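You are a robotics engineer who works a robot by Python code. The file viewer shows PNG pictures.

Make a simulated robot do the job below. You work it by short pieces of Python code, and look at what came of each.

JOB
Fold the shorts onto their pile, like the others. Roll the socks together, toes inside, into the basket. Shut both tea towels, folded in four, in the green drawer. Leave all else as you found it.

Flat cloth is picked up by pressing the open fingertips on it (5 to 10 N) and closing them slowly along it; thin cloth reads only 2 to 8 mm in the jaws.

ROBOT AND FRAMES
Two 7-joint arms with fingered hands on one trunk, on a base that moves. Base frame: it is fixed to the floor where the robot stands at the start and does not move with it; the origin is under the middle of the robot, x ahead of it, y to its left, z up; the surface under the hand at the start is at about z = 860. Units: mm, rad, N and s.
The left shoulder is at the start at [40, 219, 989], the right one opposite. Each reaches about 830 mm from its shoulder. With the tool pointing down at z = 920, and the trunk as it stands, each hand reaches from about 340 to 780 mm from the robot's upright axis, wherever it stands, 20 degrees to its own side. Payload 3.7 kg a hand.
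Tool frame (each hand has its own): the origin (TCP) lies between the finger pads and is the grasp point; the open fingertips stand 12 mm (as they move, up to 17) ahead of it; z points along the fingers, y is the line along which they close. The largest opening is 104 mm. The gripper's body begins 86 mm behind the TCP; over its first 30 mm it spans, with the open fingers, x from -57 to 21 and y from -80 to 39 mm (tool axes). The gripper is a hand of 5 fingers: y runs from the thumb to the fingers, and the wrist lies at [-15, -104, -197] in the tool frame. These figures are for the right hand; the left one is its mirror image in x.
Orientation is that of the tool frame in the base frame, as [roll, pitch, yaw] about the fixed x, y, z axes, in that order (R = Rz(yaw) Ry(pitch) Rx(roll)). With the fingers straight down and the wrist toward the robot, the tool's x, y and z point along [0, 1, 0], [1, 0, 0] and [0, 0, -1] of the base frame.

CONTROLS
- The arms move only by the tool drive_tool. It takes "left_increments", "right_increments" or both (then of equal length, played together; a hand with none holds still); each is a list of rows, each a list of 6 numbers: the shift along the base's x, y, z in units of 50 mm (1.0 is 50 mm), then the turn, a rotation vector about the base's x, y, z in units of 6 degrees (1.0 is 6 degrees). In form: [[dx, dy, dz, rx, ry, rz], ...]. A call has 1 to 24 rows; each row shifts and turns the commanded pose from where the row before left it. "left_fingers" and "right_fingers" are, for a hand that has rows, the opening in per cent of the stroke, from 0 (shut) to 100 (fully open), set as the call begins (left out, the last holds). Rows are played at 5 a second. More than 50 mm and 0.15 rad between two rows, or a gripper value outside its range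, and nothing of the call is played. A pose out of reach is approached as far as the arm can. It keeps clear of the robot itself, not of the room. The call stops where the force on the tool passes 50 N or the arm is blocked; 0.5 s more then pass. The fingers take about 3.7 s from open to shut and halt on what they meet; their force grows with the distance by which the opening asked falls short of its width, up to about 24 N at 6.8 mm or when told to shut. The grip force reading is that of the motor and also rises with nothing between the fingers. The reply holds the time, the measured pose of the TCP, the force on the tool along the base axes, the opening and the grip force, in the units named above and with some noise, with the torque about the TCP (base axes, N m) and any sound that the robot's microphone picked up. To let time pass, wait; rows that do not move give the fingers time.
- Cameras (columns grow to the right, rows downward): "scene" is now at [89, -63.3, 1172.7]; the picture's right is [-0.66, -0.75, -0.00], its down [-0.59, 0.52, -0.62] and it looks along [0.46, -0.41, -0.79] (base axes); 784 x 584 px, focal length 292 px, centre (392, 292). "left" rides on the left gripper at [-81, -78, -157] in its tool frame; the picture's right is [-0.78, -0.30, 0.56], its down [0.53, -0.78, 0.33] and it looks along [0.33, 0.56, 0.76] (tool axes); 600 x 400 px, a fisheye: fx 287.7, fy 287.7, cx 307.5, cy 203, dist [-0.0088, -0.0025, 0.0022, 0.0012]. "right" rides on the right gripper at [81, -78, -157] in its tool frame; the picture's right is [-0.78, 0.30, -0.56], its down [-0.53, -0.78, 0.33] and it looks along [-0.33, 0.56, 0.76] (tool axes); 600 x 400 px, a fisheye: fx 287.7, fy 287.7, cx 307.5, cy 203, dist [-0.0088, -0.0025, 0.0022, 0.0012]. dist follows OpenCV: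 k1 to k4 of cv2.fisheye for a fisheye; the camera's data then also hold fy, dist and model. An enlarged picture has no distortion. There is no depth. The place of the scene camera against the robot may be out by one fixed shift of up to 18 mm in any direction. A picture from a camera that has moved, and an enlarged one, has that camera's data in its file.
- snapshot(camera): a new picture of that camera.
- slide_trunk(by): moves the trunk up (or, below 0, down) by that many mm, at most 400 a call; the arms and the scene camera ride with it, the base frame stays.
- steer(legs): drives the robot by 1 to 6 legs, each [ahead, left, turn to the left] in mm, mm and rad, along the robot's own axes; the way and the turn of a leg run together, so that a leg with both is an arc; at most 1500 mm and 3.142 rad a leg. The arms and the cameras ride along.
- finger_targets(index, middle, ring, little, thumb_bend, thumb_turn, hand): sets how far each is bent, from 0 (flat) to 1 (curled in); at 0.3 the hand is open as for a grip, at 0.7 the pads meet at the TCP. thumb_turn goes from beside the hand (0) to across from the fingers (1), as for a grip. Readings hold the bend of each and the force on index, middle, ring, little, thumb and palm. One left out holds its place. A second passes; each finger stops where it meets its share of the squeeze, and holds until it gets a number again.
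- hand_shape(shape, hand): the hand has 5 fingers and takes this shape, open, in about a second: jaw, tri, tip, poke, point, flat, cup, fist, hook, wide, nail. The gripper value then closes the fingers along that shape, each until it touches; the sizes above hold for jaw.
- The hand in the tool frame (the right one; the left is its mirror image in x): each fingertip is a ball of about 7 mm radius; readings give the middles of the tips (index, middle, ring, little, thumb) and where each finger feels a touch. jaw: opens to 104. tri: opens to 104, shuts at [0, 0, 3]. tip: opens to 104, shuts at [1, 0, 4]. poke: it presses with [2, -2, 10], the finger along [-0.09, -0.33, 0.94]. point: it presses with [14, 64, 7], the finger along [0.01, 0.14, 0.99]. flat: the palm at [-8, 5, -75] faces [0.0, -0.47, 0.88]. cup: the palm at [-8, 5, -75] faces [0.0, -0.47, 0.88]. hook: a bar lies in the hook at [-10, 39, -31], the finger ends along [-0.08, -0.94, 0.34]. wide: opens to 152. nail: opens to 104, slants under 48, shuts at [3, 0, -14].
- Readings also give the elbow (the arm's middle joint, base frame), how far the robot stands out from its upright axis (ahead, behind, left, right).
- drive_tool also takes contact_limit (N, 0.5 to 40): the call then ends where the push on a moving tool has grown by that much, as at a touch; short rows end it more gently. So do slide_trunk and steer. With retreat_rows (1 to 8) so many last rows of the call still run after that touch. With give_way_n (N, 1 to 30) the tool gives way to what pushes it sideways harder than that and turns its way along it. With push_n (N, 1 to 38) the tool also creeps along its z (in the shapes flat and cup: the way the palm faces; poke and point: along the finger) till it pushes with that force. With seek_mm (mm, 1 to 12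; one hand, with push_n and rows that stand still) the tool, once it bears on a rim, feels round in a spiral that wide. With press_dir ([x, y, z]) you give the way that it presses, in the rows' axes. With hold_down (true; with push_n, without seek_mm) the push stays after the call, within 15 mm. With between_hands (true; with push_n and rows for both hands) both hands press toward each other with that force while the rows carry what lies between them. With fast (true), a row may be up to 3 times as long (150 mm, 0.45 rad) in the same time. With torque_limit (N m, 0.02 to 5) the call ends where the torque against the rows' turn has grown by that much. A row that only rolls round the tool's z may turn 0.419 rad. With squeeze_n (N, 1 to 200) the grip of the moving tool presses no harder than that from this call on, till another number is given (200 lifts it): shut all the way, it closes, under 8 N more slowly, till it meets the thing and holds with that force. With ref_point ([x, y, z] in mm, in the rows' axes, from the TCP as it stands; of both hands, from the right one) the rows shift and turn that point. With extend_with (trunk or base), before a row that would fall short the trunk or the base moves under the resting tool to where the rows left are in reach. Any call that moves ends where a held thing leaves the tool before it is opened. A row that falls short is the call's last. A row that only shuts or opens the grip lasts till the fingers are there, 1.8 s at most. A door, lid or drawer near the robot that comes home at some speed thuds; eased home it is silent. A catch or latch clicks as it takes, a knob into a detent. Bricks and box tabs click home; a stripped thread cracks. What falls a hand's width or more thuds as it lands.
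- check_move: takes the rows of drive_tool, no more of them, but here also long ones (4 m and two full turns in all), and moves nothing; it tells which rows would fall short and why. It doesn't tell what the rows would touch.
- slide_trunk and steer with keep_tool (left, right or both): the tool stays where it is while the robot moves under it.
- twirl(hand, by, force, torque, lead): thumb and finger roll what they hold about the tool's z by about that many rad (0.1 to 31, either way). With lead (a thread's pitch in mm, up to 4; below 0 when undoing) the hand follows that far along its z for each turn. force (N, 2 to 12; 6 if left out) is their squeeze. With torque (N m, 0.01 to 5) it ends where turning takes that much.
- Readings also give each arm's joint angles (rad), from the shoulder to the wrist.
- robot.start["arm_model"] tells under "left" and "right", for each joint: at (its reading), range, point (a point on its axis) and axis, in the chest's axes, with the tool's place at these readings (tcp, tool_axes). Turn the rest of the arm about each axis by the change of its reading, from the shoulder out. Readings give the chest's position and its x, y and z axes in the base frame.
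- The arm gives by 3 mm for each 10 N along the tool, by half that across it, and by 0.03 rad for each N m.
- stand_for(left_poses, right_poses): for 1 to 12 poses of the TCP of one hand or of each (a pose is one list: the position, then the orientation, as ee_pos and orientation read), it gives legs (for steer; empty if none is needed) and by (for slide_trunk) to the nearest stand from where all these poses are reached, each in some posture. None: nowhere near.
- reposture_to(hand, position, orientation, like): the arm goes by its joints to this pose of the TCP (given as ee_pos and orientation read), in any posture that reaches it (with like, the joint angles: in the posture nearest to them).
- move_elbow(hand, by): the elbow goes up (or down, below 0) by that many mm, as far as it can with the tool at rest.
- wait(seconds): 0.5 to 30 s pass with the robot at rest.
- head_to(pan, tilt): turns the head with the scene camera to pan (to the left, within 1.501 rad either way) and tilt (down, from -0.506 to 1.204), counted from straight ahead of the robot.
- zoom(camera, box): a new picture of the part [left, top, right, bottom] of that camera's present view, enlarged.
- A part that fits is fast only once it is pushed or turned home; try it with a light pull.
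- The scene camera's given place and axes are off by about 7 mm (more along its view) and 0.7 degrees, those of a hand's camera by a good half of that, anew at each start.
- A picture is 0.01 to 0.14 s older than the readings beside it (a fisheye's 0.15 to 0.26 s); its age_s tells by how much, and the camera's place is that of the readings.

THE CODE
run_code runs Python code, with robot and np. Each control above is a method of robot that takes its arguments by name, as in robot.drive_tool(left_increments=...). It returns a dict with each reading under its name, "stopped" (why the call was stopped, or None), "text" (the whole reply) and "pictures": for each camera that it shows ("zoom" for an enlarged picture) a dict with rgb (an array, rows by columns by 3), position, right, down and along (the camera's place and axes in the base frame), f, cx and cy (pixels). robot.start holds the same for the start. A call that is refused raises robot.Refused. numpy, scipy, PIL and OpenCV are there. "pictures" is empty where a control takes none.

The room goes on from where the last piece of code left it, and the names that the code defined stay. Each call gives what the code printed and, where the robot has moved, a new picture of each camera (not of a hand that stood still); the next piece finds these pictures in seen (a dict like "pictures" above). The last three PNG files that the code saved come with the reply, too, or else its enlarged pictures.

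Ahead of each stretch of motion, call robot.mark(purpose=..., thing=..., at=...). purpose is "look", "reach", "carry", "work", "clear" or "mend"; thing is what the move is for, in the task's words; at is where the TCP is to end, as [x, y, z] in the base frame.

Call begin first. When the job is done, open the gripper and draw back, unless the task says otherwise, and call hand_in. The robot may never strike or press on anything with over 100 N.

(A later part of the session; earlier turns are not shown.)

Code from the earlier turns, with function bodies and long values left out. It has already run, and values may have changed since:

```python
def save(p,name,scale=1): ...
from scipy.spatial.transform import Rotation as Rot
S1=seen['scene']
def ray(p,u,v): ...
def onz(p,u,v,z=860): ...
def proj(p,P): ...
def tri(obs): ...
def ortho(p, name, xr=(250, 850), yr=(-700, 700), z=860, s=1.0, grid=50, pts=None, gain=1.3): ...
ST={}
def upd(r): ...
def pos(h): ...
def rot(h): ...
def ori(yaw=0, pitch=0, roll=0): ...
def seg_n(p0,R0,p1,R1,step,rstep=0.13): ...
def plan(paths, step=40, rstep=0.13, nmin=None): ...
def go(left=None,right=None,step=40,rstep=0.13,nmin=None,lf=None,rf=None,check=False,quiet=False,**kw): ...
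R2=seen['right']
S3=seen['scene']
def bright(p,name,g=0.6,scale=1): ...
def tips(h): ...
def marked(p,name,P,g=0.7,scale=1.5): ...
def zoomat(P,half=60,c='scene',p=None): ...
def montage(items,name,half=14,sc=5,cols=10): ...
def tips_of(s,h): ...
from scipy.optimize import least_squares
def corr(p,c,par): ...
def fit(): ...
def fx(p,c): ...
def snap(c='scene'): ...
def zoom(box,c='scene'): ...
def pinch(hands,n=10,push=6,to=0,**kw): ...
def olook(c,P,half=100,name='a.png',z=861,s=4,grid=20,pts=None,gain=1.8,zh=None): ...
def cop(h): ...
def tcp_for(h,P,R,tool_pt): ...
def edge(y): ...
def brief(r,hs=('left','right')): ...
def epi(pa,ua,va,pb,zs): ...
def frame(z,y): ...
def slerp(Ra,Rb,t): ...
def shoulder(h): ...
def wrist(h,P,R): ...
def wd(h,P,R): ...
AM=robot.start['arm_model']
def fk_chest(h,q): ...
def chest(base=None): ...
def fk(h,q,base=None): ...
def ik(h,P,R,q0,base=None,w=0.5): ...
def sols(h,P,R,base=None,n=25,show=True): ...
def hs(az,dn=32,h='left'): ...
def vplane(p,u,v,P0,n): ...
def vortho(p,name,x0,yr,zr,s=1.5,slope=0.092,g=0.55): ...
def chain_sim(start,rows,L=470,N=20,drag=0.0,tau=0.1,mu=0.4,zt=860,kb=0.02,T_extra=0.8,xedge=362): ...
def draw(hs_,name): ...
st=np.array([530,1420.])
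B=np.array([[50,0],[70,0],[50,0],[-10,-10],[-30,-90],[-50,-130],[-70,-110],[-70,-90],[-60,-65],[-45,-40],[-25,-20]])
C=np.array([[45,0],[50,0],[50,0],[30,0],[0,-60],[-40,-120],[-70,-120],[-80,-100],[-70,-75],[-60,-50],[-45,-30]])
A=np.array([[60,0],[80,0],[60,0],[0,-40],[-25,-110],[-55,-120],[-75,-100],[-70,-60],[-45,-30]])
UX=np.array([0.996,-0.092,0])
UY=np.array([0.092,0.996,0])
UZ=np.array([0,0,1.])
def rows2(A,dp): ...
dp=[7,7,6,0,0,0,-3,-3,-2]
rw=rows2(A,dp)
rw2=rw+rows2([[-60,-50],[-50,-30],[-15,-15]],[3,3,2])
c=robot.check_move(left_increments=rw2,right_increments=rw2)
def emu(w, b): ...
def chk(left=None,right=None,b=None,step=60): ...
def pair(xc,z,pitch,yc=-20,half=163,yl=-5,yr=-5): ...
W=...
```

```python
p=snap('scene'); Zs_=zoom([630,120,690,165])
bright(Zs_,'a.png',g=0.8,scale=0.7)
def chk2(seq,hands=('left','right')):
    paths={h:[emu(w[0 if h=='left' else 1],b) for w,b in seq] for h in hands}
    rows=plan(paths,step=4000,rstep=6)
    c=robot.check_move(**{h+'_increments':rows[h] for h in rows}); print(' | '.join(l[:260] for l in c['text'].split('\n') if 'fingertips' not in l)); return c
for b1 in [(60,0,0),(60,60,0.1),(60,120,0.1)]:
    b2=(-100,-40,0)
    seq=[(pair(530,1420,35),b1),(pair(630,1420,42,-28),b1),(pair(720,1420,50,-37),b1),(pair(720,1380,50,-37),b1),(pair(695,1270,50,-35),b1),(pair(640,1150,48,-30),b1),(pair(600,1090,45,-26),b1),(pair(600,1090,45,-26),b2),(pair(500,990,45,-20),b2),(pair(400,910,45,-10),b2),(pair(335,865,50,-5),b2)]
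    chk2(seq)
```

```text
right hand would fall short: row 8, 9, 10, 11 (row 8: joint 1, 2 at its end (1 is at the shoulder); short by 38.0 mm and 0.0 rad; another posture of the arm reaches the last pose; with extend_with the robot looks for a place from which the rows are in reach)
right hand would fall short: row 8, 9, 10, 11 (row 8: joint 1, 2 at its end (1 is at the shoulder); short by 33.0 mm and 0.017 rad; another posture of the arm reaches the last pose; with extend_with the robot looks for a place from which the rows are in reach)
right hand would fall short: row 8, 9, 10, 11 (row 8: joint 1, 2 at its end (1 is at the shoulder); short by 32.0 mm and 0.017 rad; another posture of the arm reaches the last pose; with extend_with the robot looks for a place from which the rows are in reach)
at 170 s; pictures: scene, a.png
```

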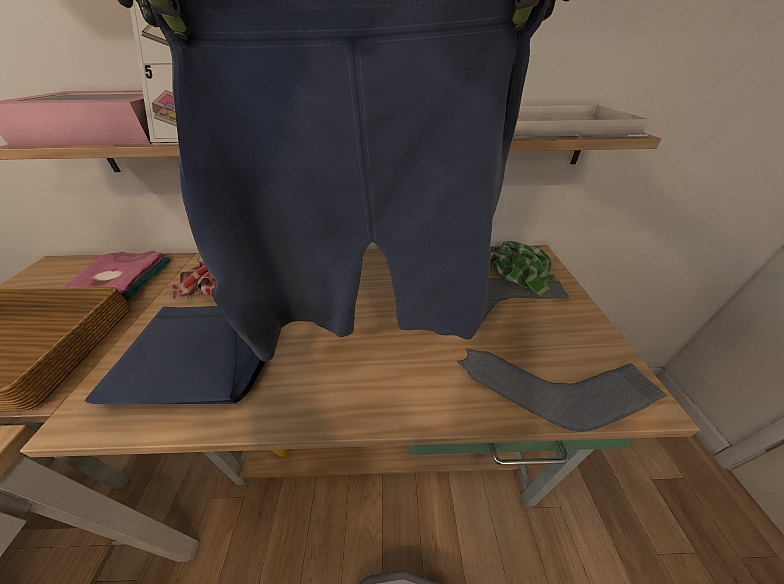

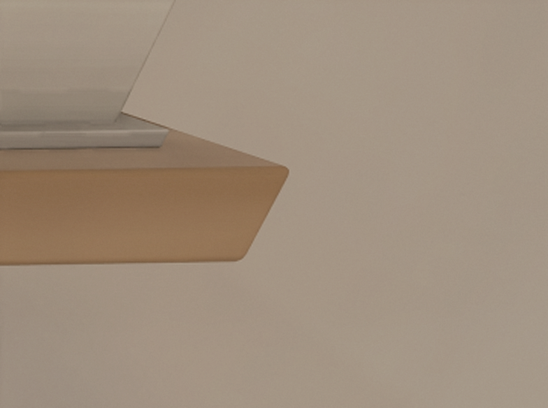

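```python
print('shelf R corner',tri([(Zs_,289/0.7,170/0.7),(fx(R2,'right'),517,56)]))
def ik_j2(h,P,R,q0,base,j2t):
    lo,hi=np.array(AM[h]['range']).T
    def res(q):
        p,Rq,_=fk(h,q,base); return np.r_[p-P,200*(Rq*R.inv()).as_rotvec(),0.05*(q-q0),3*(q[1]-j2t)]
    so=least_squares(res,np.clip(q0,lo+1e-3,hi-1e-3),bounds=(lo+1e-4,hi-1e-4)); return so.x,np.linalg.norm(so.fun[:6])
qn=np.array(ST['right_joint angles'])
for b,zz,pt in [((0,0,0.3,1229),1385,55),((0,0,0.45,1229),1385,55),((0,0,0.55,1229),1385,55),((60,0,0.4,1229),1385,55),((60,60,0.3,1229),1385,55),((60,100,0.2,1229),1385,55)]:
    (Pl,Rl_),(Pr,Rr_)=pair(530,zz,pt)
    qa,ea=ik_j2('right',Pr,Rr_,qn,b,1.57); qb,eb=ik_j2('right',Pr,Rr_,np.array([2.2,1.2,-1.5,qa[3],qa[4],qa[5],qa[6]]),b,1.57)
    dev=max(np.linalg.norm(fk('right',qa+(qb-qa)*t,b)[0]-Pr) for t in np.linspace(0,1,21))
    ql,el=ik('left',Pl,Rl_,np.array(ST['left_joint angles']),b)
    print(b,qa.round(2),qb.round(2),round(ea,1),round(eb,1),'dev',round(dev),'left',ql.round(2),round(el,1))
```

```text
shelf R corner (array([ 718.2, -631.5, 1245.2]), array([0., 0.]))
(0, 0, 0.3, 1229) [-0.8   1.88  1.57  2.38  0.67 -1.61  1.27] [ 2.34  1.26 -1.57  2.38  0.67 -1.61  1.26] 0.0 0.0 dev 130 left [ 1.9   0.47 -1.34  1.84  0.5  -1.08  1.28] 0.0
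(0, 0, 0.45, 1229) [-0.67  1.71  1.56  2.45  0.71 -1.71  1.15] [ 2.46  1.43 -1.57  2.45  0.71 -1.72  1.15] 0.0 0.0 dev 55 left [ 1.87  0.29 -1.32  1.72  0.49 -0.99  1.26] 0.0
(0, 0, 0.55, 1229) [-0.48  1.61  1.48  2.49  0.74 -1.79  1.05] [ 2.51  1.53 -1.5   2.49  0.74 -1.79  1.04] 0.0 0.0 dev 13 left [ 1.86  0.18 -1.31  1.63  0.5  -0.92  1.24] 0.0
(60, 0, 0.4, 1229) [-0.54  1.81  1.6   2.51  0.92 -1.85  1.22] [ 2.47  1.33 -1.4   2.51  0.91 -1.88  1.2 ] 9.4 9.5 dev 81 left [ 1.92  0.45 -1.3   1.99  0.54 -1.15  1.33] 0.0
(60, 60, 0.3, 1229) [-0.51  1.63  1.53  2.51  0.88 -1.61  1.09] [ 2.56  1.51 -1.54  2.51  0.88 -1.61  1.09] 0.0 0.0 dev 21 left [ 2.    0.38 -1.36  2.01  0.53 -1.33  1.42] 0.0
(60, 100, 0.2, 1229) [-0.43  1.59  1.36  2.44  0.87 -1.41  1.04] [ 2.39  1.55 -1.45  2.44  0.87 -1.42  1.04] 0.0 0.0 dev 6 left [ 2.06  0.35 -1.39  2.02  0.54 -1.45  1.48] 0.0
at 170 s; pictures: none, as the robot has not moved
```

```python
robot.mark(purpose='mend',thing='the right arm posture, holding the shorts',at=[400,-365,1395])
r=upd(robot.slide_trunk(by=40))
Pl,Pr=[emu(w,(60,100,0.2)) for w in pair(530,1395,55,half=158)]
print(Pl[0].round(),Pr[0].round())
c=go(left=[Pl],right=[Pr],check=True)
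if 'every row is in reach' in c['text']:
    r=go(left=[Pl],right=[Pr],step=30,nmin=11)
    qa=np.array(ST['right_joint angles']); print(qa,ST['chest position'])
    qb,eb=ik_j2('right',pos('right'),rot('right'),np.array([2.2,1.2,-1.5,*qa[3:]]),None,1.57)
    qa2,ea=ik_j2('right',pos('right'),rot('right'),qa,None,1.57)
    print(qa2.round(2),qb.round(2),[round(max(np.linalg.norm(fk('right',q+(qb-q)*t)[0]-pos('right')) for t in np.linspace(0,1,21))) for q in (qa,qa2)],fk('right',qa2)[2][3].round())
```

```text
[ 481.  -57. 1395.] [ 392. -360. 1395.]
n 6 every row is in reach
left fingertips at the last pose, as now bent (base frame): [[487.0, -63.0, 1397.0], [490.0, -46.0, 1396.0], [490.0, -29.0, 1395.0], [485.0, -13.0, 1405.0], [481.0, -55.0, 1387.0]]
right fingertips at the last pose, as now bent (base frame): [[400.0, -356.0, 1396.0], [394.0, -372.0, 1395.0], [384.0, -387.0, 1394.0], [371.0, -400.0, 1403.0], [390.0, -360.0, 1388.0]]
t 174.2 stopped: None
  left [481.8, -56.3, 1396.5] y [ 0.56 -0.16  0.82] z [ 0.78 -0.23 -0.58] F [0.4, -0.8, -0.1] w 0.0 gf 23.7 ff [0.0, 0.1, 0.1, 0.0, 0.0, 0.0] elb [290.1, 314.1, 1398.0]
  right [391.6, -361.4, 1394.9] y [ 0.55 -0.16  0.82] z [ 0.79 -0.23 -0.57] F [0.3, 0.3, -1.2] w 0.0 gf 24.0 ff [0.0, 0.1, 0.1, 0.0, 0.0, 0.0] elb [52.1, -534.1, 1272.1]
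[-0.023  1.662  0.979  2.416  0.908 -1.405  1.08 ] [2.2, -1.8, 1226.0]
[-0.53  1.64  1.5   2.42  0.9  -1.44  1.04] [ 2.52  1.51 -1.55  2.42  0.9  -1.44  1.04] [24, 24] [  64. -534. 1261.]
at 174 s; pictures: scene, right, left
```

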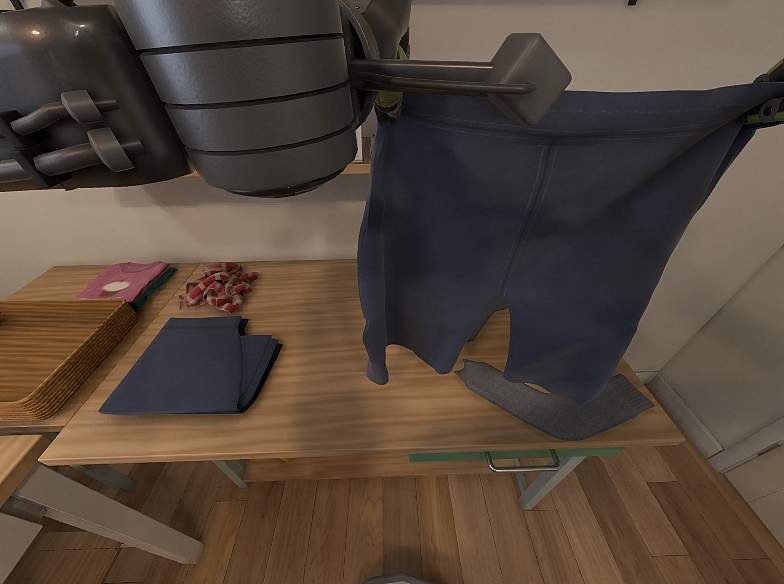

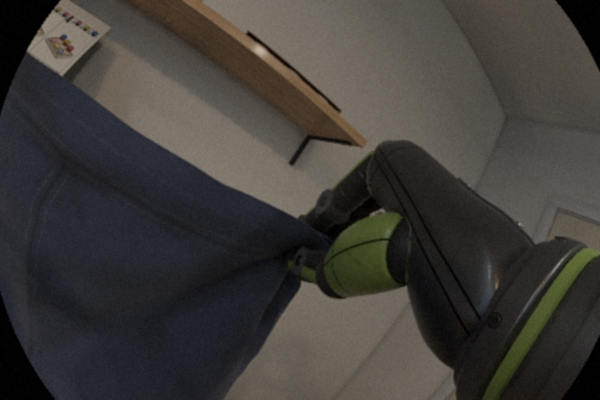

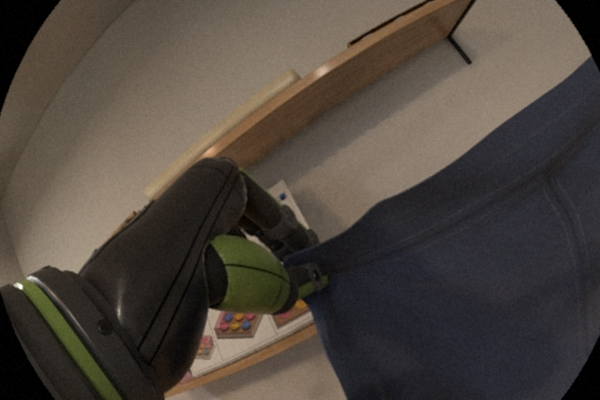

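```python
path=[fk('right',qa+(qb-qa)*t)[0]-fk('right',qa)[0]+pos('right') for t in np.linspace(0,1,21)]
dm=max(np.linalg.norm(P-pos('left')) for P in path); print(dm)
u=(pos('right')-pos('left'));u/=np.linalg.norm(u)
if dm>318: r=go(left=[(pos('left')+u*(dm-314),None)],step=10)
try:
    r=upd(robot.reposture_to(hand='right',position=ST['right_ee_pos'],orientation=ST['right_orientation'],like=qb.tolist())); brief(r); print(ST['right_joint angles'])
except robot.Refused as e: print('refused',e)
```

```text
344.15437717698796
t 179.4 stopped: None
  left [473.1, -84.2, 1396.4] y [ 0.56 -0.16  0.81] z [ 0.78 -0.23 -0.58] F [0.7, -0.6, 0.0] w 0.0 gf 24.2 ff [0.1, 0.1, 0.0, 0.0, 0.0, 0.0] elb [292.9, 286.1, 1406.0]
refused it found no way there; nothing moved
at 180 s; pictures: scene, left
```

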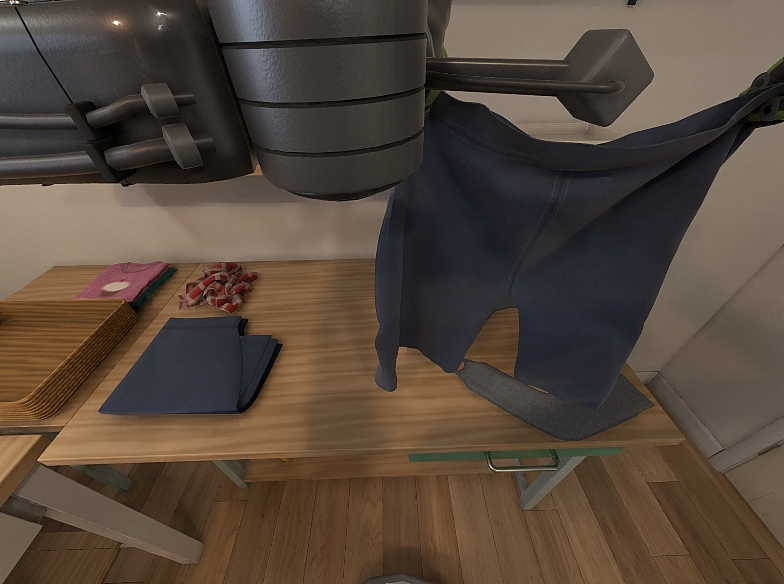

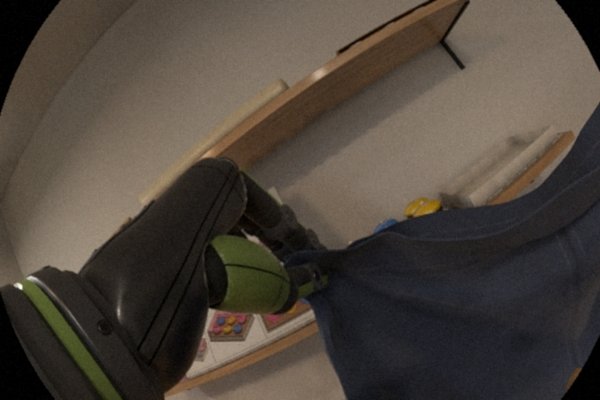

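```python
qa=np.array(ST['right_joint angles']); P0=fk('right',qa)[0]; R0_=fk('right',qa)[1]
cands=[]
for j2 in (1.48,1.42,1.35,1.25,1.1,0.9):
    q,e=ik_j2('right',P0,R0_,np.array([1.5,j2,-0.5,*qa[3:]]),None,j2)
    path=[fk('right',qa+(q-qa)*t) for t in np.linspace(0,1,21)]
    dev=max(np.linalg.norm(P[0]-P0) for P in path); dm=max(np.linalg.norm(P[0]-P0+pos('right')-pos('left')) for P in path)
    print(q.round(2),round(e,1),'dev',round(dev),'dist',round(dm),fk('right',q)[2][3].round()); cands.append(q)
```

```text
[ 1.97  1.48 -0.96  2.41  0.89 -1.49  1.01] 0.0 dev 29 dist 318 [  80. -533. 1255.]
[ 1.55  1.42 -0.52  2.41  0.87 -1.55  0.96] 0.0 dev 33 dist 322 [  99. -531. 1243.]
[ 1.39  1.35 -0.32  2.41  0.84 -1.61  0.91] 0.0 dev 39 dist 328 [ 119. -527. 1231.]
[ 1.29  1.25 -0.18  2.41  0.8  -1.69  0.83] 0.0 dev 48 dist 337 [ 146. -519. 1217.]
[ 1.25  1.1  -0.06  2.41  0.74 -1.81  0.71] 0.0 dev 63 dist 351 [ 185. -501. 1199.]
[ 1.24  0.9   0.04  2.41  0.62 -1.94  0.54] 0.0 dev 83 dist 370 [ 234. -468. 1182.]
at 180 s; pictures: none, as the robot has not moved
```

```python
for q in cands[1:3]:
    try:
        r=upd(robot.reposture_to(hand='right',position=ST['right_ee_pos'],orientation=ST['right_orientation'],like=q.tolist())); brief(r); print(ST['right_joint angles']); break
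    except robot.Refused as e: print('refused',e)
```

```text
t 186.7 stopped: None
  left [473.0, -84.2, 1396.4] y [ 0.56 -0.16  0.81] z [ 0.78 -0.23 -0.58] F [0.8, -0.9, -0.1] w 0.0 gf 24.4 ff [0.1, 0.0, 0.1, 0.0, 0.0, 0.0] elb [293.0, 286.0, 1406.9]
  right [392.1, -362.9, 1395.0] y [ 0.55 -0.16  0.82] z [ 0.79 -0.22 -0.58] F [0.5, -0.2, -1.1] w 0.0 gf 24.2 ff [0.1, 0.1, 0.1, 0.0, 0.0, 0.0] elb [99.1, -531.1, 1241.1]
[1.52, 1.415, -0.478, 2.41, 0.869, -1.555, 0.949]
at 187 s; pictures: scene
```

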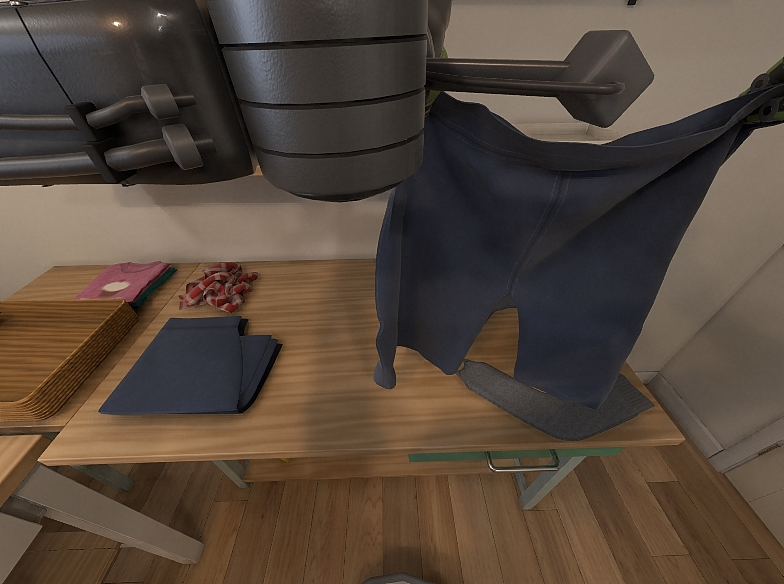

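```python
b=(-70,-30,-0.092)
A=np.array([[70,0],[95,0],[70,0],[0,-40],[-20,-110],[-50,-120],[-70,-100],[-60,-60],[-40,-30]])
st=np.array([435,1420.]); print(st+A.sum(0))
draw([chain_sim(st,A,drag=d,tau=ta) for d,ta in ((0,0.08),(0.0008,0.1),(0.002,0.13))],'a.png')
pts=np.vstack([st,st+np.cumsum(A,0)])
seq=[(pair(x,z,45,-15-0.092*(x-435),half=162),b) for x,z in pts]+[(pair(335,865,45,-6),b)]
chk2(seq);
```

```text
[430. 960.]
every row is in reach
at 187 s; pictures: scene, a.png
```

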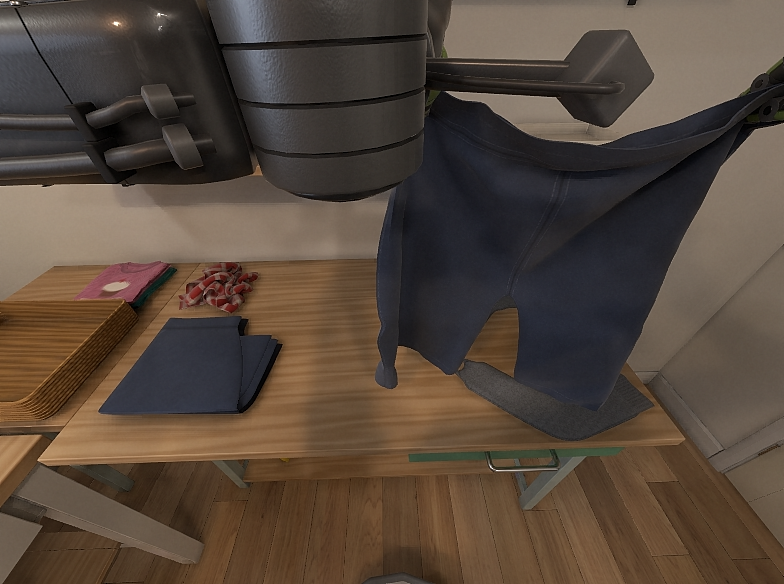

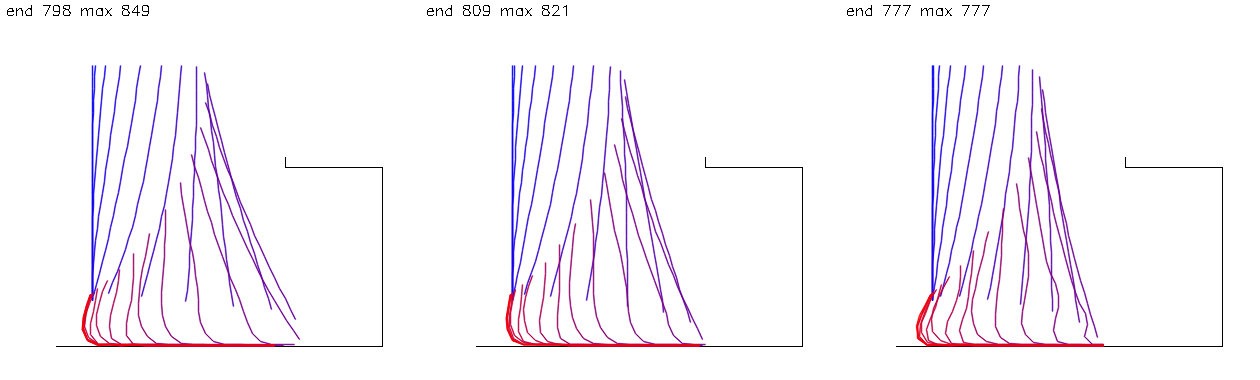

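```python
def steer_to(x,y,th,**kw):
    bx,by,bh=ST['robot x, y, heading']; d=np.array([x-bx,y-by]); dth=th-bh
    # arc leg: displacement given in the robot's own (turning) axes
    a=bh+dth/2; k=1.0 if abs(dth)<1e-6 else (dth/2)/np.sin(dth/2)
    leg=[float(k*(np.cos(a)*d[0]+np.sin(a)*d[1])),float(k*(-np.sin(a)*d[0]+np.cos(a)*d[1])),float(dth)]
    r=upd(robot.steer(legs=[leg],**kw)); print('base',ST['robot x, y, heading'],r['stopped']); return r
Pl,Pr=[emu(w,b) for w in pair(435,1420,45,-15,half=162)]
robot.mark(purpose='carry',thing='the shorts (in front of the free table top)',at=[450,146,1420])
r=go(left=[Pl],right=[Pr],step=30,nmin=11)
r=steer_to(*b); brief(r); print(ST['right_joint angles'])
r=upd(robot.head_to(pan=0.0,tilt=0.8))
A=np.array([[70,0],[95,0],[75,0],[0,-60],[-25,-120],[-60,-115],[-80,-95],[-70,-55],[-35,-20]]); print(st+A.sum(0))
draw([chain_sim(st,A,drag=d,tau=ta) for d,ta in ((0,0.08),(0.0008,0.1),(0.002,0.13))],'a.png')
```

```text
t 190.7 stopped: None
  left [499.9, 226.7, 1419.3] y [0.7  0.01 0.71] z [ 0.71  0.   -0.7 ] F [0.6, -1.6, -0.4] w 0.0 gf 24.4 ff [0.0, 0.0, 0.0, 0.1, 0.0, 0.0] elb [185.9, 476.9, 1343.0]
  right [501.6, -97.0, 1420.3] y [0.71 0.   0.71] z [ 0.71  0.   -0.71] F [0.2, 0.6, -1.2] w 0.0 gf 24.1 ff [0.1, 0.0, 0.0, 0.0, 0.0, 0.0] elb [317.9, -347.2, 1311.2]
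base [-67.9, -30.5, -0.091] None
t 192.4 stopped: None
  left [446.5, 145.4, 1421.6] y [ 0.7  -0.06  0.72] z [ 0.71 -0.06 -0.7 ] F [0.6, -2.0, -0.6] w 0.0 gf 23.9 ff [0.0, 0.0, 0.0, 0.0, 0.0, 0.0] elb [162.1, 425.8, 1343.0]
  right [416.9, -177.3, 1421.8] y [ 0.7  -0.07  0.71] z [ 0.71 -0.06 -0.7 ] F [0.1, 0.7, -0.9] w 0.0 gf 24.0 ff [0.0, 0.1, 0.0, 0.1, 0.0, 0.1] elb [213.9, -406.2, 1311.0]
[1.824, 0.463, -0.874, 1.963, 0.611, -1.819, 0.984]
[405. 955.]
at 194 s; pictures: scene, right, left, a.png
```

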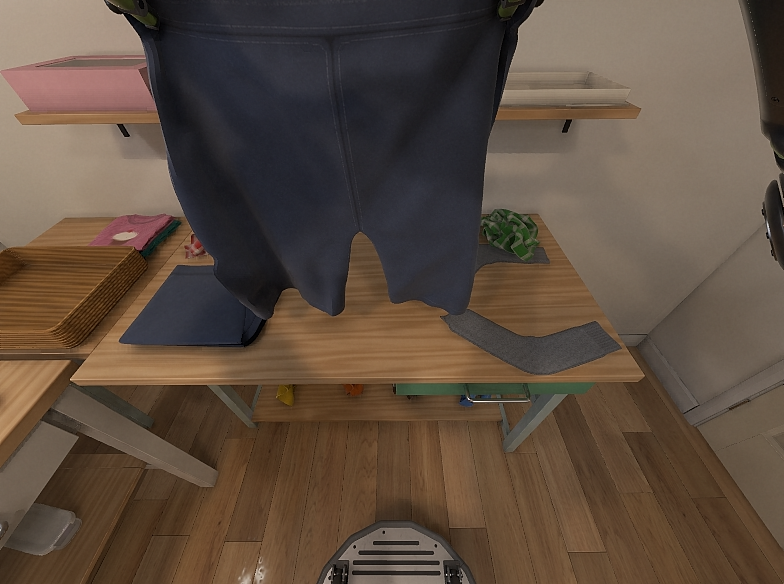

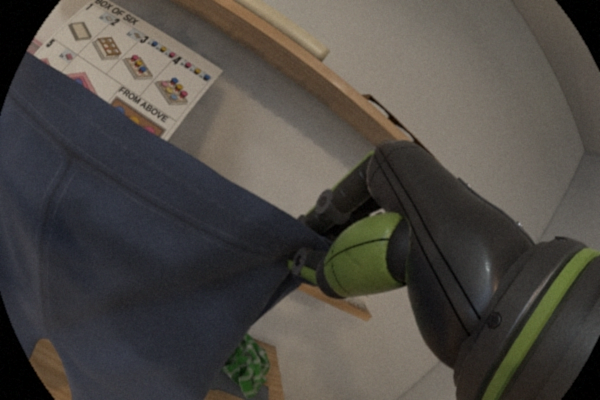

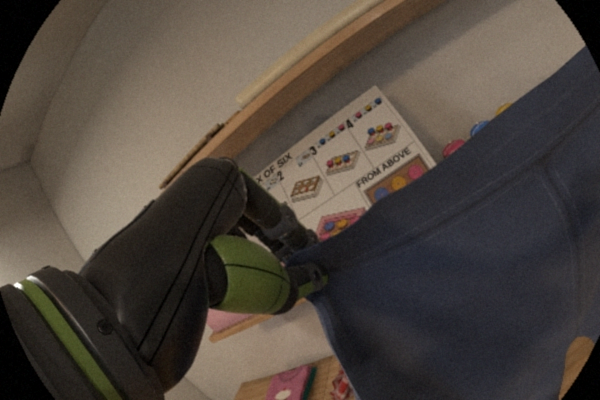

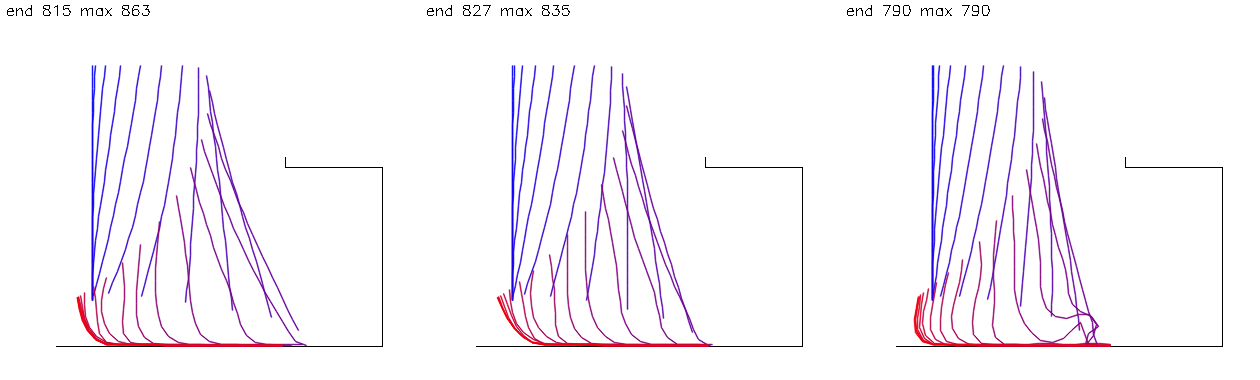

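```python
r=upd(robot.wait(seconds=2))
A=np.array([[70,0],[95,0],[75,0],[0,-45],[-25,-120],[-60,-120],[-80,-100],[-65,-55],[-30,-20]])
rw=np.array(rows2(A,[0]*9)); rl=rw.copy(); rr=rw.copy()
rl[0,:3]-=UY*2/50; rr[0,:3]+=UY*2/50
c=robot.check_move(left_increments=rl.tolist(),right_increments=rr.tolist()); print(c['text'][:200])
if 'every row is in reach' in c['text']:
    robot.mark(purpose='work',thing='the shorts (lay them flat)',at=(pos('left')+rl[:,:3].sum(0)*50).round().tolist())
    r=upd(robot.drive_tool(left_increments=rl.tolist(),right_increments=rr.tolist(),fast=True)); brief(r)
    p=snap('scene'); ortho(p,'a.png',xr=(280,1020),yr=(-500,450),s=1.2,z=862,gain=1.6)
```

```text
every row is in reach
left fingertips at the last pose, as now bent (base frame): [[436.0, 140.0, 960.0], [435.0, 157.0, 959.0], [433.0, 175.0, 959.0], [426.0, 189.0, 970.0], [427.0, 147.0, 951.0]]
ri
t 201.5 stopped: None
  left [428.9, 147.2, 959.8] y [ 0.7  -0.06  0.72] z [ 0.71 -0.06 -0.7 ] F [0.7, -0.9, 0.3] w 0.0 gf 24.3 ff [0.0, 0.0, 0.1, 0.0, 0.0, 0.0] elb [148.1, 445.0, 1132.2]
  right [399.9, -171.2, 961.2] y [ 0.7  -0.07  0.71] z [ 0.71 -0.06 -0.71] F [0.3, 0.4, -0.7] w 0.0 gf 24.1 ff [0.1, 0.0, 0.0, 0.1, 0.0, 0.1] elb [99.1, -448.1, 1025.0]
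at 202 s; pictures: scene, right, left, a.png
```

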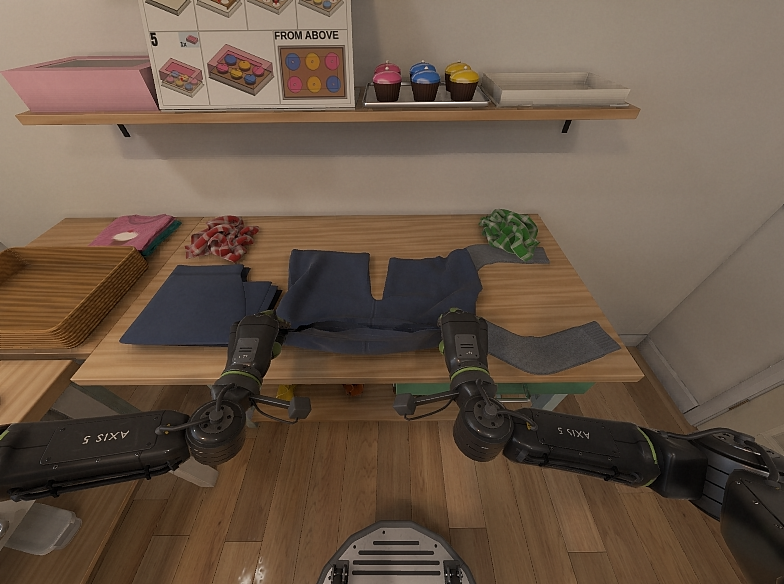

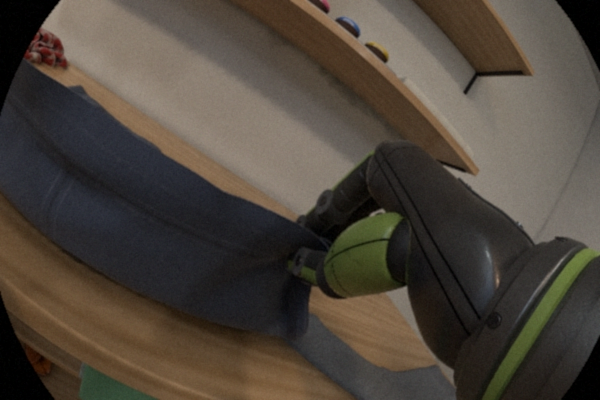

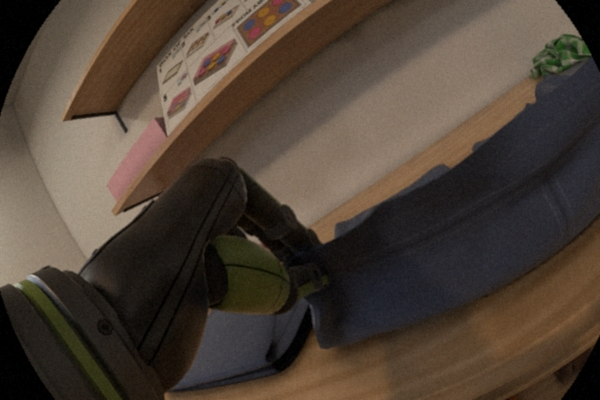

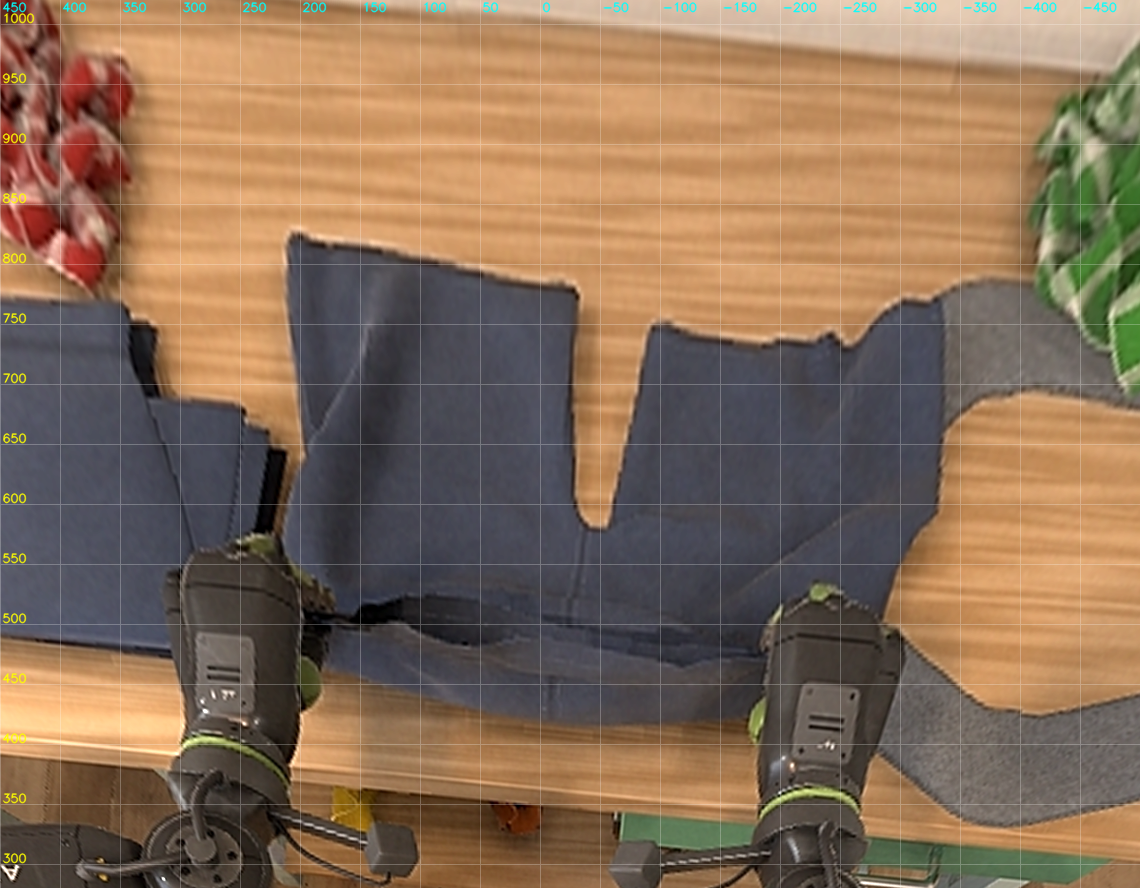

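```python
robot.mark(purpose='work',thing='the shorts (lay them flat)',at=[335,150,868])
W=[pair(365,915,48,-10,half=161),pair(320,868,52,-7,half=162)]
r=go(left=[w[0] for w in W],right=[w[1] for w in W],step=18)
p=snap('scene'); Za=zoom([240,220,560,458]); ortho([p,Za],'a.png',xr=(240,900),yr=(-420,330),s=1.5,z=862,gain=1.9);
```

```text
t 203.8 stopped: None
  left [335.0, 154.0, 867.9] y [ 0.62 -0.06  0.78] z [ 0.78 -0.07 -0.62] F [1.3, -1.9, 0.8] w 0.0 gf 24.0 ff [0.0, 0.0, 0.1, 0.1, 0.0, 0.0] elb [120.9, 432.1, 1072.8]
  right [304.9, -168.5, 867.7] y [ 0.61 -0.05  0.79] z [ 0.79 -0.07 -0.61] F [0.5, 0.2, 0.0] w 0.0 gf 23.9 ff [0.1, 0.1, 0.1, 0.0, 0.1, 0.0] elb [30.9, -442.0, 985.1]
at 204 s; pictures: scene, right, left, a.png
```

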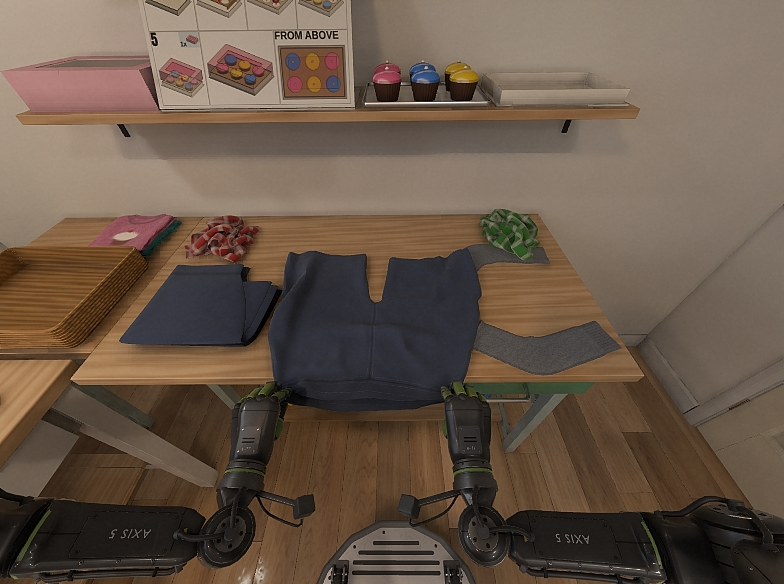

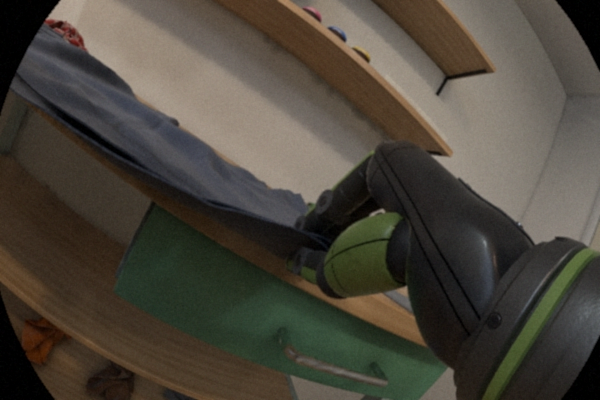

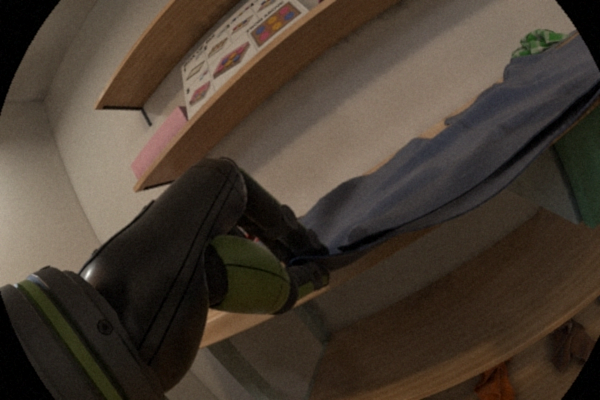

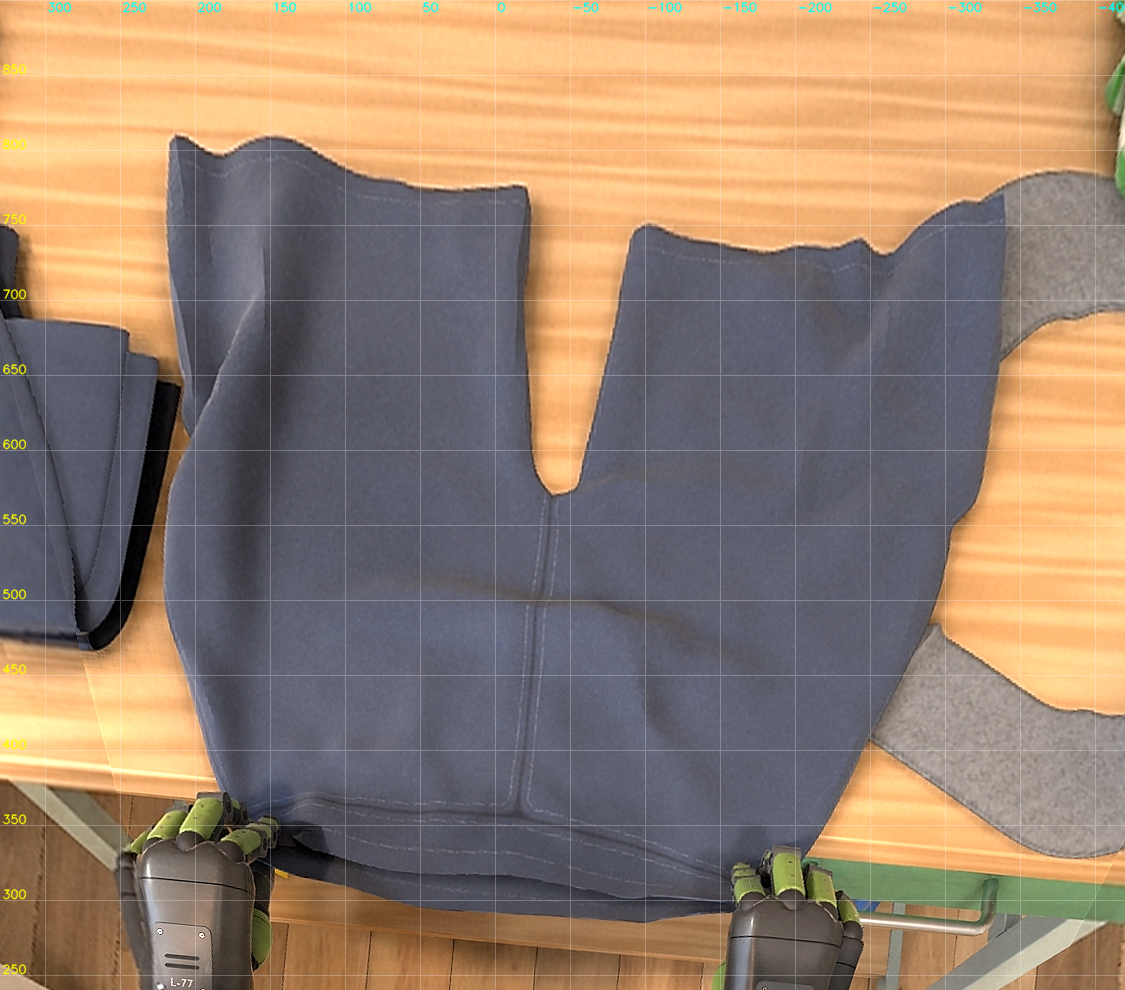

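```python
def track(h,poses,q0,base,show=True):
    lo,hi=np.array(AM[h]['range']).T; mid=(lo+hi)/2; q=np.array(q0); out=[]
    for P,R in poses:
        def res(x):
            p,Rq,_=fk(h,x,base); return np.r_[p-P,200*(Rq*R.inv()).as_rotvec(),0.3*(x-q),1.0*((x-mid)/(hi-lo)*2)**3]
        so=least_squares(res,np.clip(q,lo+1e-3,hi-1e-3),bounds=(lo,hi)); q=so.x; pts=fk(h,q,base)[2]; out.append(q)
        if show: print(h[0],np.round(P),q.round(2),'err',round(np.linalg.norm(so.fun[:6])),'marg',round(np.min(np.minimum(q-lo,hi-q)),2),'elb',pts[3].round(),'wr',pts[5].round())
    return out
def framex(z,x):
    z=np.array(z,float);z/=np.linalg.norm(z);x=np.array(x,float);x-=z*(x@z);x/=np.linalg.norm(x)
    return Rot.from_matrix(np.array([x,np.cross(z,x),z]).T)
RL0=ori(-20,52); RL1=framex([0.82,-0.4,-0.4],[0.3,0.3,0.9]); RL2=framex([0.8,-0.52,-0.3],[-0.2,-0.7,0.7])
LP=[(np.array([335,154,868.]),RL0),(np.array([335,105,985.]),slerp(RL0,RL1,0.6)),(np.array([322,-8,1025.]),RL1),(np.array([312,-120,985.]),slerp(RL1,RL2,0.6)),(np.array([305,-172,885.]),RL2)]
def lean(R,deg): return Rot.from_rotvec(-UY*np.radians(deg))*R
RR0=lean(ori(85,0),15)
RP=[(np.array([720,160,872.]),RR0),(np.array([715,100,1000.]),lean(ori(85,10),20)),(np.array([700,-55,1060.]),lean(ori(85,20),20)),(np.array([685,-210,1000.]),lean(ori(85,35),20)),(np.array([678,-290,885.]),lean(ori(85,45),20))]
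for b in [(50,20,0.4,1130),(70,40,0.5,1130)]:
    print(b); track('left',LP,ST['left_joint angles'],b); track('right',RP,[1.2,0.5,-1.2,1.2,1.5,-0.8,0.5],b)
```

```text
(50, 20, 0.4, 1130)
l [335. 154. 868.] [ 0.44  0.92 -1.5   2.4  -1.11 -0.74  1.65] err 0 marg 0.11 elb [-11. 496. 943.] wr [134. 243. 907.]
l [335. 105. 985.] [ 0.01  0.47 -0.52  2.51  1.07 -0.65 -1.03] err 17 marg 0.0 elb [-33. 372. 843.] wr [ 188.  263. 1003.]
l [ 322.   -8. 1025.] [ 0.25  0.03 -0.8   2.51  0.77 -1.18 -1.15] err 13 marg 0.0 elb [ 89. 271. 826.] wr [ 209.  169. 1074.]
l [ 312. -120.  985.] [ 0.95 -0.07 -1.43  2.3   0.56 -1.13 -1.  ] err 0 marg 0.21 elb [255. 301. 950.] wr [ 209.   48. 1091.]
l [ 305. -172.  885.] [ 0.82 -0.22 -1.64  2.05  0.46 -1.22 -1.46] err 0 marg 0.18 elb [239. 244. 920.] wr [ 204.  -28. 1023.]
r [720. 160. 872.] [ 1.28  0.43 -1.19  1.    1.4  -0.97 -0.72] err 0 marg 0.83 elb [ 479. -160. 1054.] wr [ 674.   59. 1067.]
r [ 715.  100. 1000.] [ 1.33  0.7  -1.02  1.33  1.5  -1.05 -0.73] err 0 marg 0.95 elb [ 475. -244. 1081.] wr [ 657.  -32. 1171.]
r [ 700.  -55. 1060.] [ 1.13  1.05 -0.65  1.44  1.85 -1.2  -1.03] err 0 marg 0.81 elb [ 423. -350. 1075.] wr [ 649. -217. 1206.]
r [ 685. -210. 1000.] [ 0.55  1.07  0.05  1.14  2.11 -1.51 -1.55] err 0 marg 0.49 elb [ 368. -384. 1013.] wr [ 647. -406. 1101.]
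r [ 678. -290.  885.] [ 0.93  0.95  0.    0.14  1.85 -1.95 -2.23] err 1 marg 0.05 elb [ 419. -340. 1037.] wr [ 649. -501.  953.]
(70, 40, 0.5, 1130)
l [335. 154. 868.] [ 0.45  0.83 -1.55  2.4  -1.07 -0.71  1.54] err 0 marg 0.12 elb [-18. 494. 923.] wr [134. 243. 907.]
l [335. 105. 985.] [-0.    0.33 -0.61  2.51  1.01 -0.76 -1.08] err 17 marg 0.0 elb [-33. 342. 826.] wr [ 188.  262. 1003.]
l [ 322.   -8. 1025.] [ 0.31  0.02 -0.99  2.51  0.66 -1.13 -1.05] err 7 marg 0.0 elb [ 99. 294. 831.] wr [ 202.  167. 1075.]
l [ 312. -120.  985.] [ 0.96 -0.19 -1.51  2.26  0.55 -1.12 -0.98] err 0 marg 0.21 elb [259. 303. 954.] wr [ 209.   48. 1091.]
l [ 305. -172.  885.] [ 0.65 -0.31 -1.67  2.    0.42 -1.27 -1.6 ] err 0 marg 0.09 elb [210. 235. 893.] wr [ 204.  -28. 1023.]
r [720. 160. 872.] [ 1.22  0.71 -1.2   1.32  1.36 -0.95 -0.55] err 0 marg 1.05 elb [ 512. -185. 1052.] wr [ 674.   59. 1067.]
r [ 715.  100. 1000.] [ 1.27  0.96 -1.    1.57  1.53 -1.02 -0.63] err 0 marg 0.95 elb [ 495. -261. 1084.] wr [ 657.  -32. 1171.]
r [ 700.  -55. 1060.] [ 0.85  1.32 -0.43  1.6   1.99 -1.13 -1.03] err 0 marg 0.87 elb [ 423. -362. 1088.] wr [ 649. -217. 1206.]
r [ 685. -210. 1000.] [ 1.8   1.66 -1.88  1.25  2.86 -1.27 -1.93] err 0 marg 0.0 elb [ 354. -414. 1124.] wr [ 647. -406. 1101.]
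r [ 678. -290.  885.] [ 2.4   1.85 -2.57  1.08  2.86 -1.4  -2.2 ] err 44 marg 0.0 elb [ 322. -421. 1065.] wr [ 598. -484.  988.]
at 204 s; pictures: none, as the robot has not moved
```

```python
RP=[(np.array([720,160,872.]),RR0),(np.array([715,100,1000.]),lean(ori(80,8),22)),(np.array([700,-55,1060.]),lean(ori(72,15),25)),(np.array([685,-210,1000.]),lean(ori(65,25),25)),(np.array([678,-290,885.]),lean(ori(60,30),25))]
def wdist(h,P,R,b):
    c,A=chest(b); s_=c+A@np.array([39.7,219 if h=='left' else -219,0]); w=wrist(h,P,R); return np.linalg.norm(w-s_),A.T@(w-c)
best=[]
for bx in range(-60,121,20):
  for by in range(-160,121,20):
    for th in np.arange(0,0.8,0.1):
      for z in (1130,1180,1229):
        b=(bx,by,th,z); dl=[wdist('left',*w,b) for w in LP]; dr=[wdist('right',*w,b) for w in RP]
        m=min(min(d[0] for d in dl)-235,590-max(d[0] for d in dr),min(d[1][0] for d in dl)-150,min(d[1][1] for d in dl)+90)
        best.append((m,b))
best.sort(key=lambda a:-a[0]); print([(round(m),np.round(b,1).tolist()) for m,b in best[:10]])
b=best[0][1]; track('left',LP,ST['left_joint angles'],b); track('right',RP,[1.2,0.5,-1.2,1.2,1.5,-0.8,0.5],b);
```

```text
[(27, [60.0, -140.0, 0.7, 1130.0]), (22, [40.0, -120.0, 0.7, 1130.0]), (21, [40.0, -100.0, 0.7, 1130.0]), (21, [40.0, -100.0, 0.7, 1180.0]), (21, [80.0, -160.0, 0.7, 1180.0]), (19, [60.0, -140.0, 0.7, 1180.0]), (19, [60.0, -120.0, 0.7, 1130.0]), (19, [60.0, -120.0, 0.7, 1180.0]), (19, [60.0, -120.0, 0.7, 1229.0]), (17, [20.0, -100.0, 0.7, 1130.0])]
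l [335. 154. 868.] [ 1.11  1.03 -1.86  2.07 -1.77 -0.46  2.79] err 0 marg 0.21 elb [-100.  357. 1044.] wr [134. 243. 907.]
l [335. 105. 985.] [ 1.82  0.91 -2.31  2.18 -2.15 -0.58  2.88] err 0 marg 0.12 elb [ -52.  371. 1168.] wr [ 171.  254. 1018.]
l [ 322.   -8. 1025.] [ 1.94  0.68 -2.2   2.34 -2.03 -0.41  2.5 ] err 0 marg 0.17 elb [  12.  355. 1211.] wr [ 193.  167. 1077.]
l [ 312. -120.  985.] [ 1.44  0.39 -1.63  2.38 -1.93  0.46  1.77] err 0 marg 0.13 elb [ 111.  325. 1088.] wr [ 209.   48. 1091.]
l [ 305. -172.  885.] [ 0.99  0.16 -1.62  2.29 -2.29  0.97  1.34] err 0 marg 0.22 elb [131. 248. 956.] wr [ 204.  -28. 1023.]
r [720. 160. 872.] [ 1.31  0.47 -1.22  0.93  1.28 -0.92 -0.47] err 0 marg 0.87 elb [ 528. -195. 1062.] wr [ 674.   59. 1067.]
r [ 715.  100. 1000.] [ 1.36  0.79 -1.12  1.45  1.16 -0.99 -0.22] err 0 marg 1.01 elb [ 545. -292. 1092.] wr [ 639.  -25. 1169.]
r [ 700.  -55. 1060.] [ 1.27  1.34 -0.99  1.91  1.28 -0.84 -0.14] err 0 marg 0.6 elb [ 493. -458. 1116.] wr [ 600. -198. 1200.]
r [ 685. -210. 1000.] [ 1.7   1.93 -1.76  2.04  2.01 -0.3  -0.96] err 0 marg 0.47 elb [ 356. -572. 1116.] wr [ 571. -373. 1103.]
r [ 678. -290.  885.] [ 2.32  2.33 -2.33  1.83  2.29 -0.55 -1.69] err 0 marg 0.23 elb [ 277. -556.  980.] wr [ 553. -457.  965.]
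at 204 s; pictures: none, as the robot has not moved
```

```python
b=(50,-110,0.65,-70)
cur=(pos('left'),rot('left'))
Rw=ori(20,20)
seqL=[(cur,(-68,-30,-0.091,0)),(cur,(-10,-70,0.28,0)),(cur,(50,-110,0.65,0)),(LP[0],b)]+[(w,b) for w in LP[1:]]
seqR=[(([330,-300,1050],Rw),(-68,-30,-0.091,0)),(([330,-300,1050],Rw),(-68,-30,-0.091,0)),(([330,-300,1050],Rw),(-68,-30,-0.091,0)),(RP[0],b)]+[(w,b) for w in RP[1:]]
chk2([((l[0],None),l[1]) for l in seqL],hands=('left',)); chk2([((None,l[0]),l[1]) for l in seqR],hands=('right',));
```

```text
left hand would fall short: row 8 (row 8: the arm would meet the other arm; short by 25.0 mm and 0.105 rad; the last pose is in reach with the trunk moved by -350.0 mm; with extend_with the robot looks for a place from which the rows are in reach)
every row is in reach
at 204 s; pictures: scene
```

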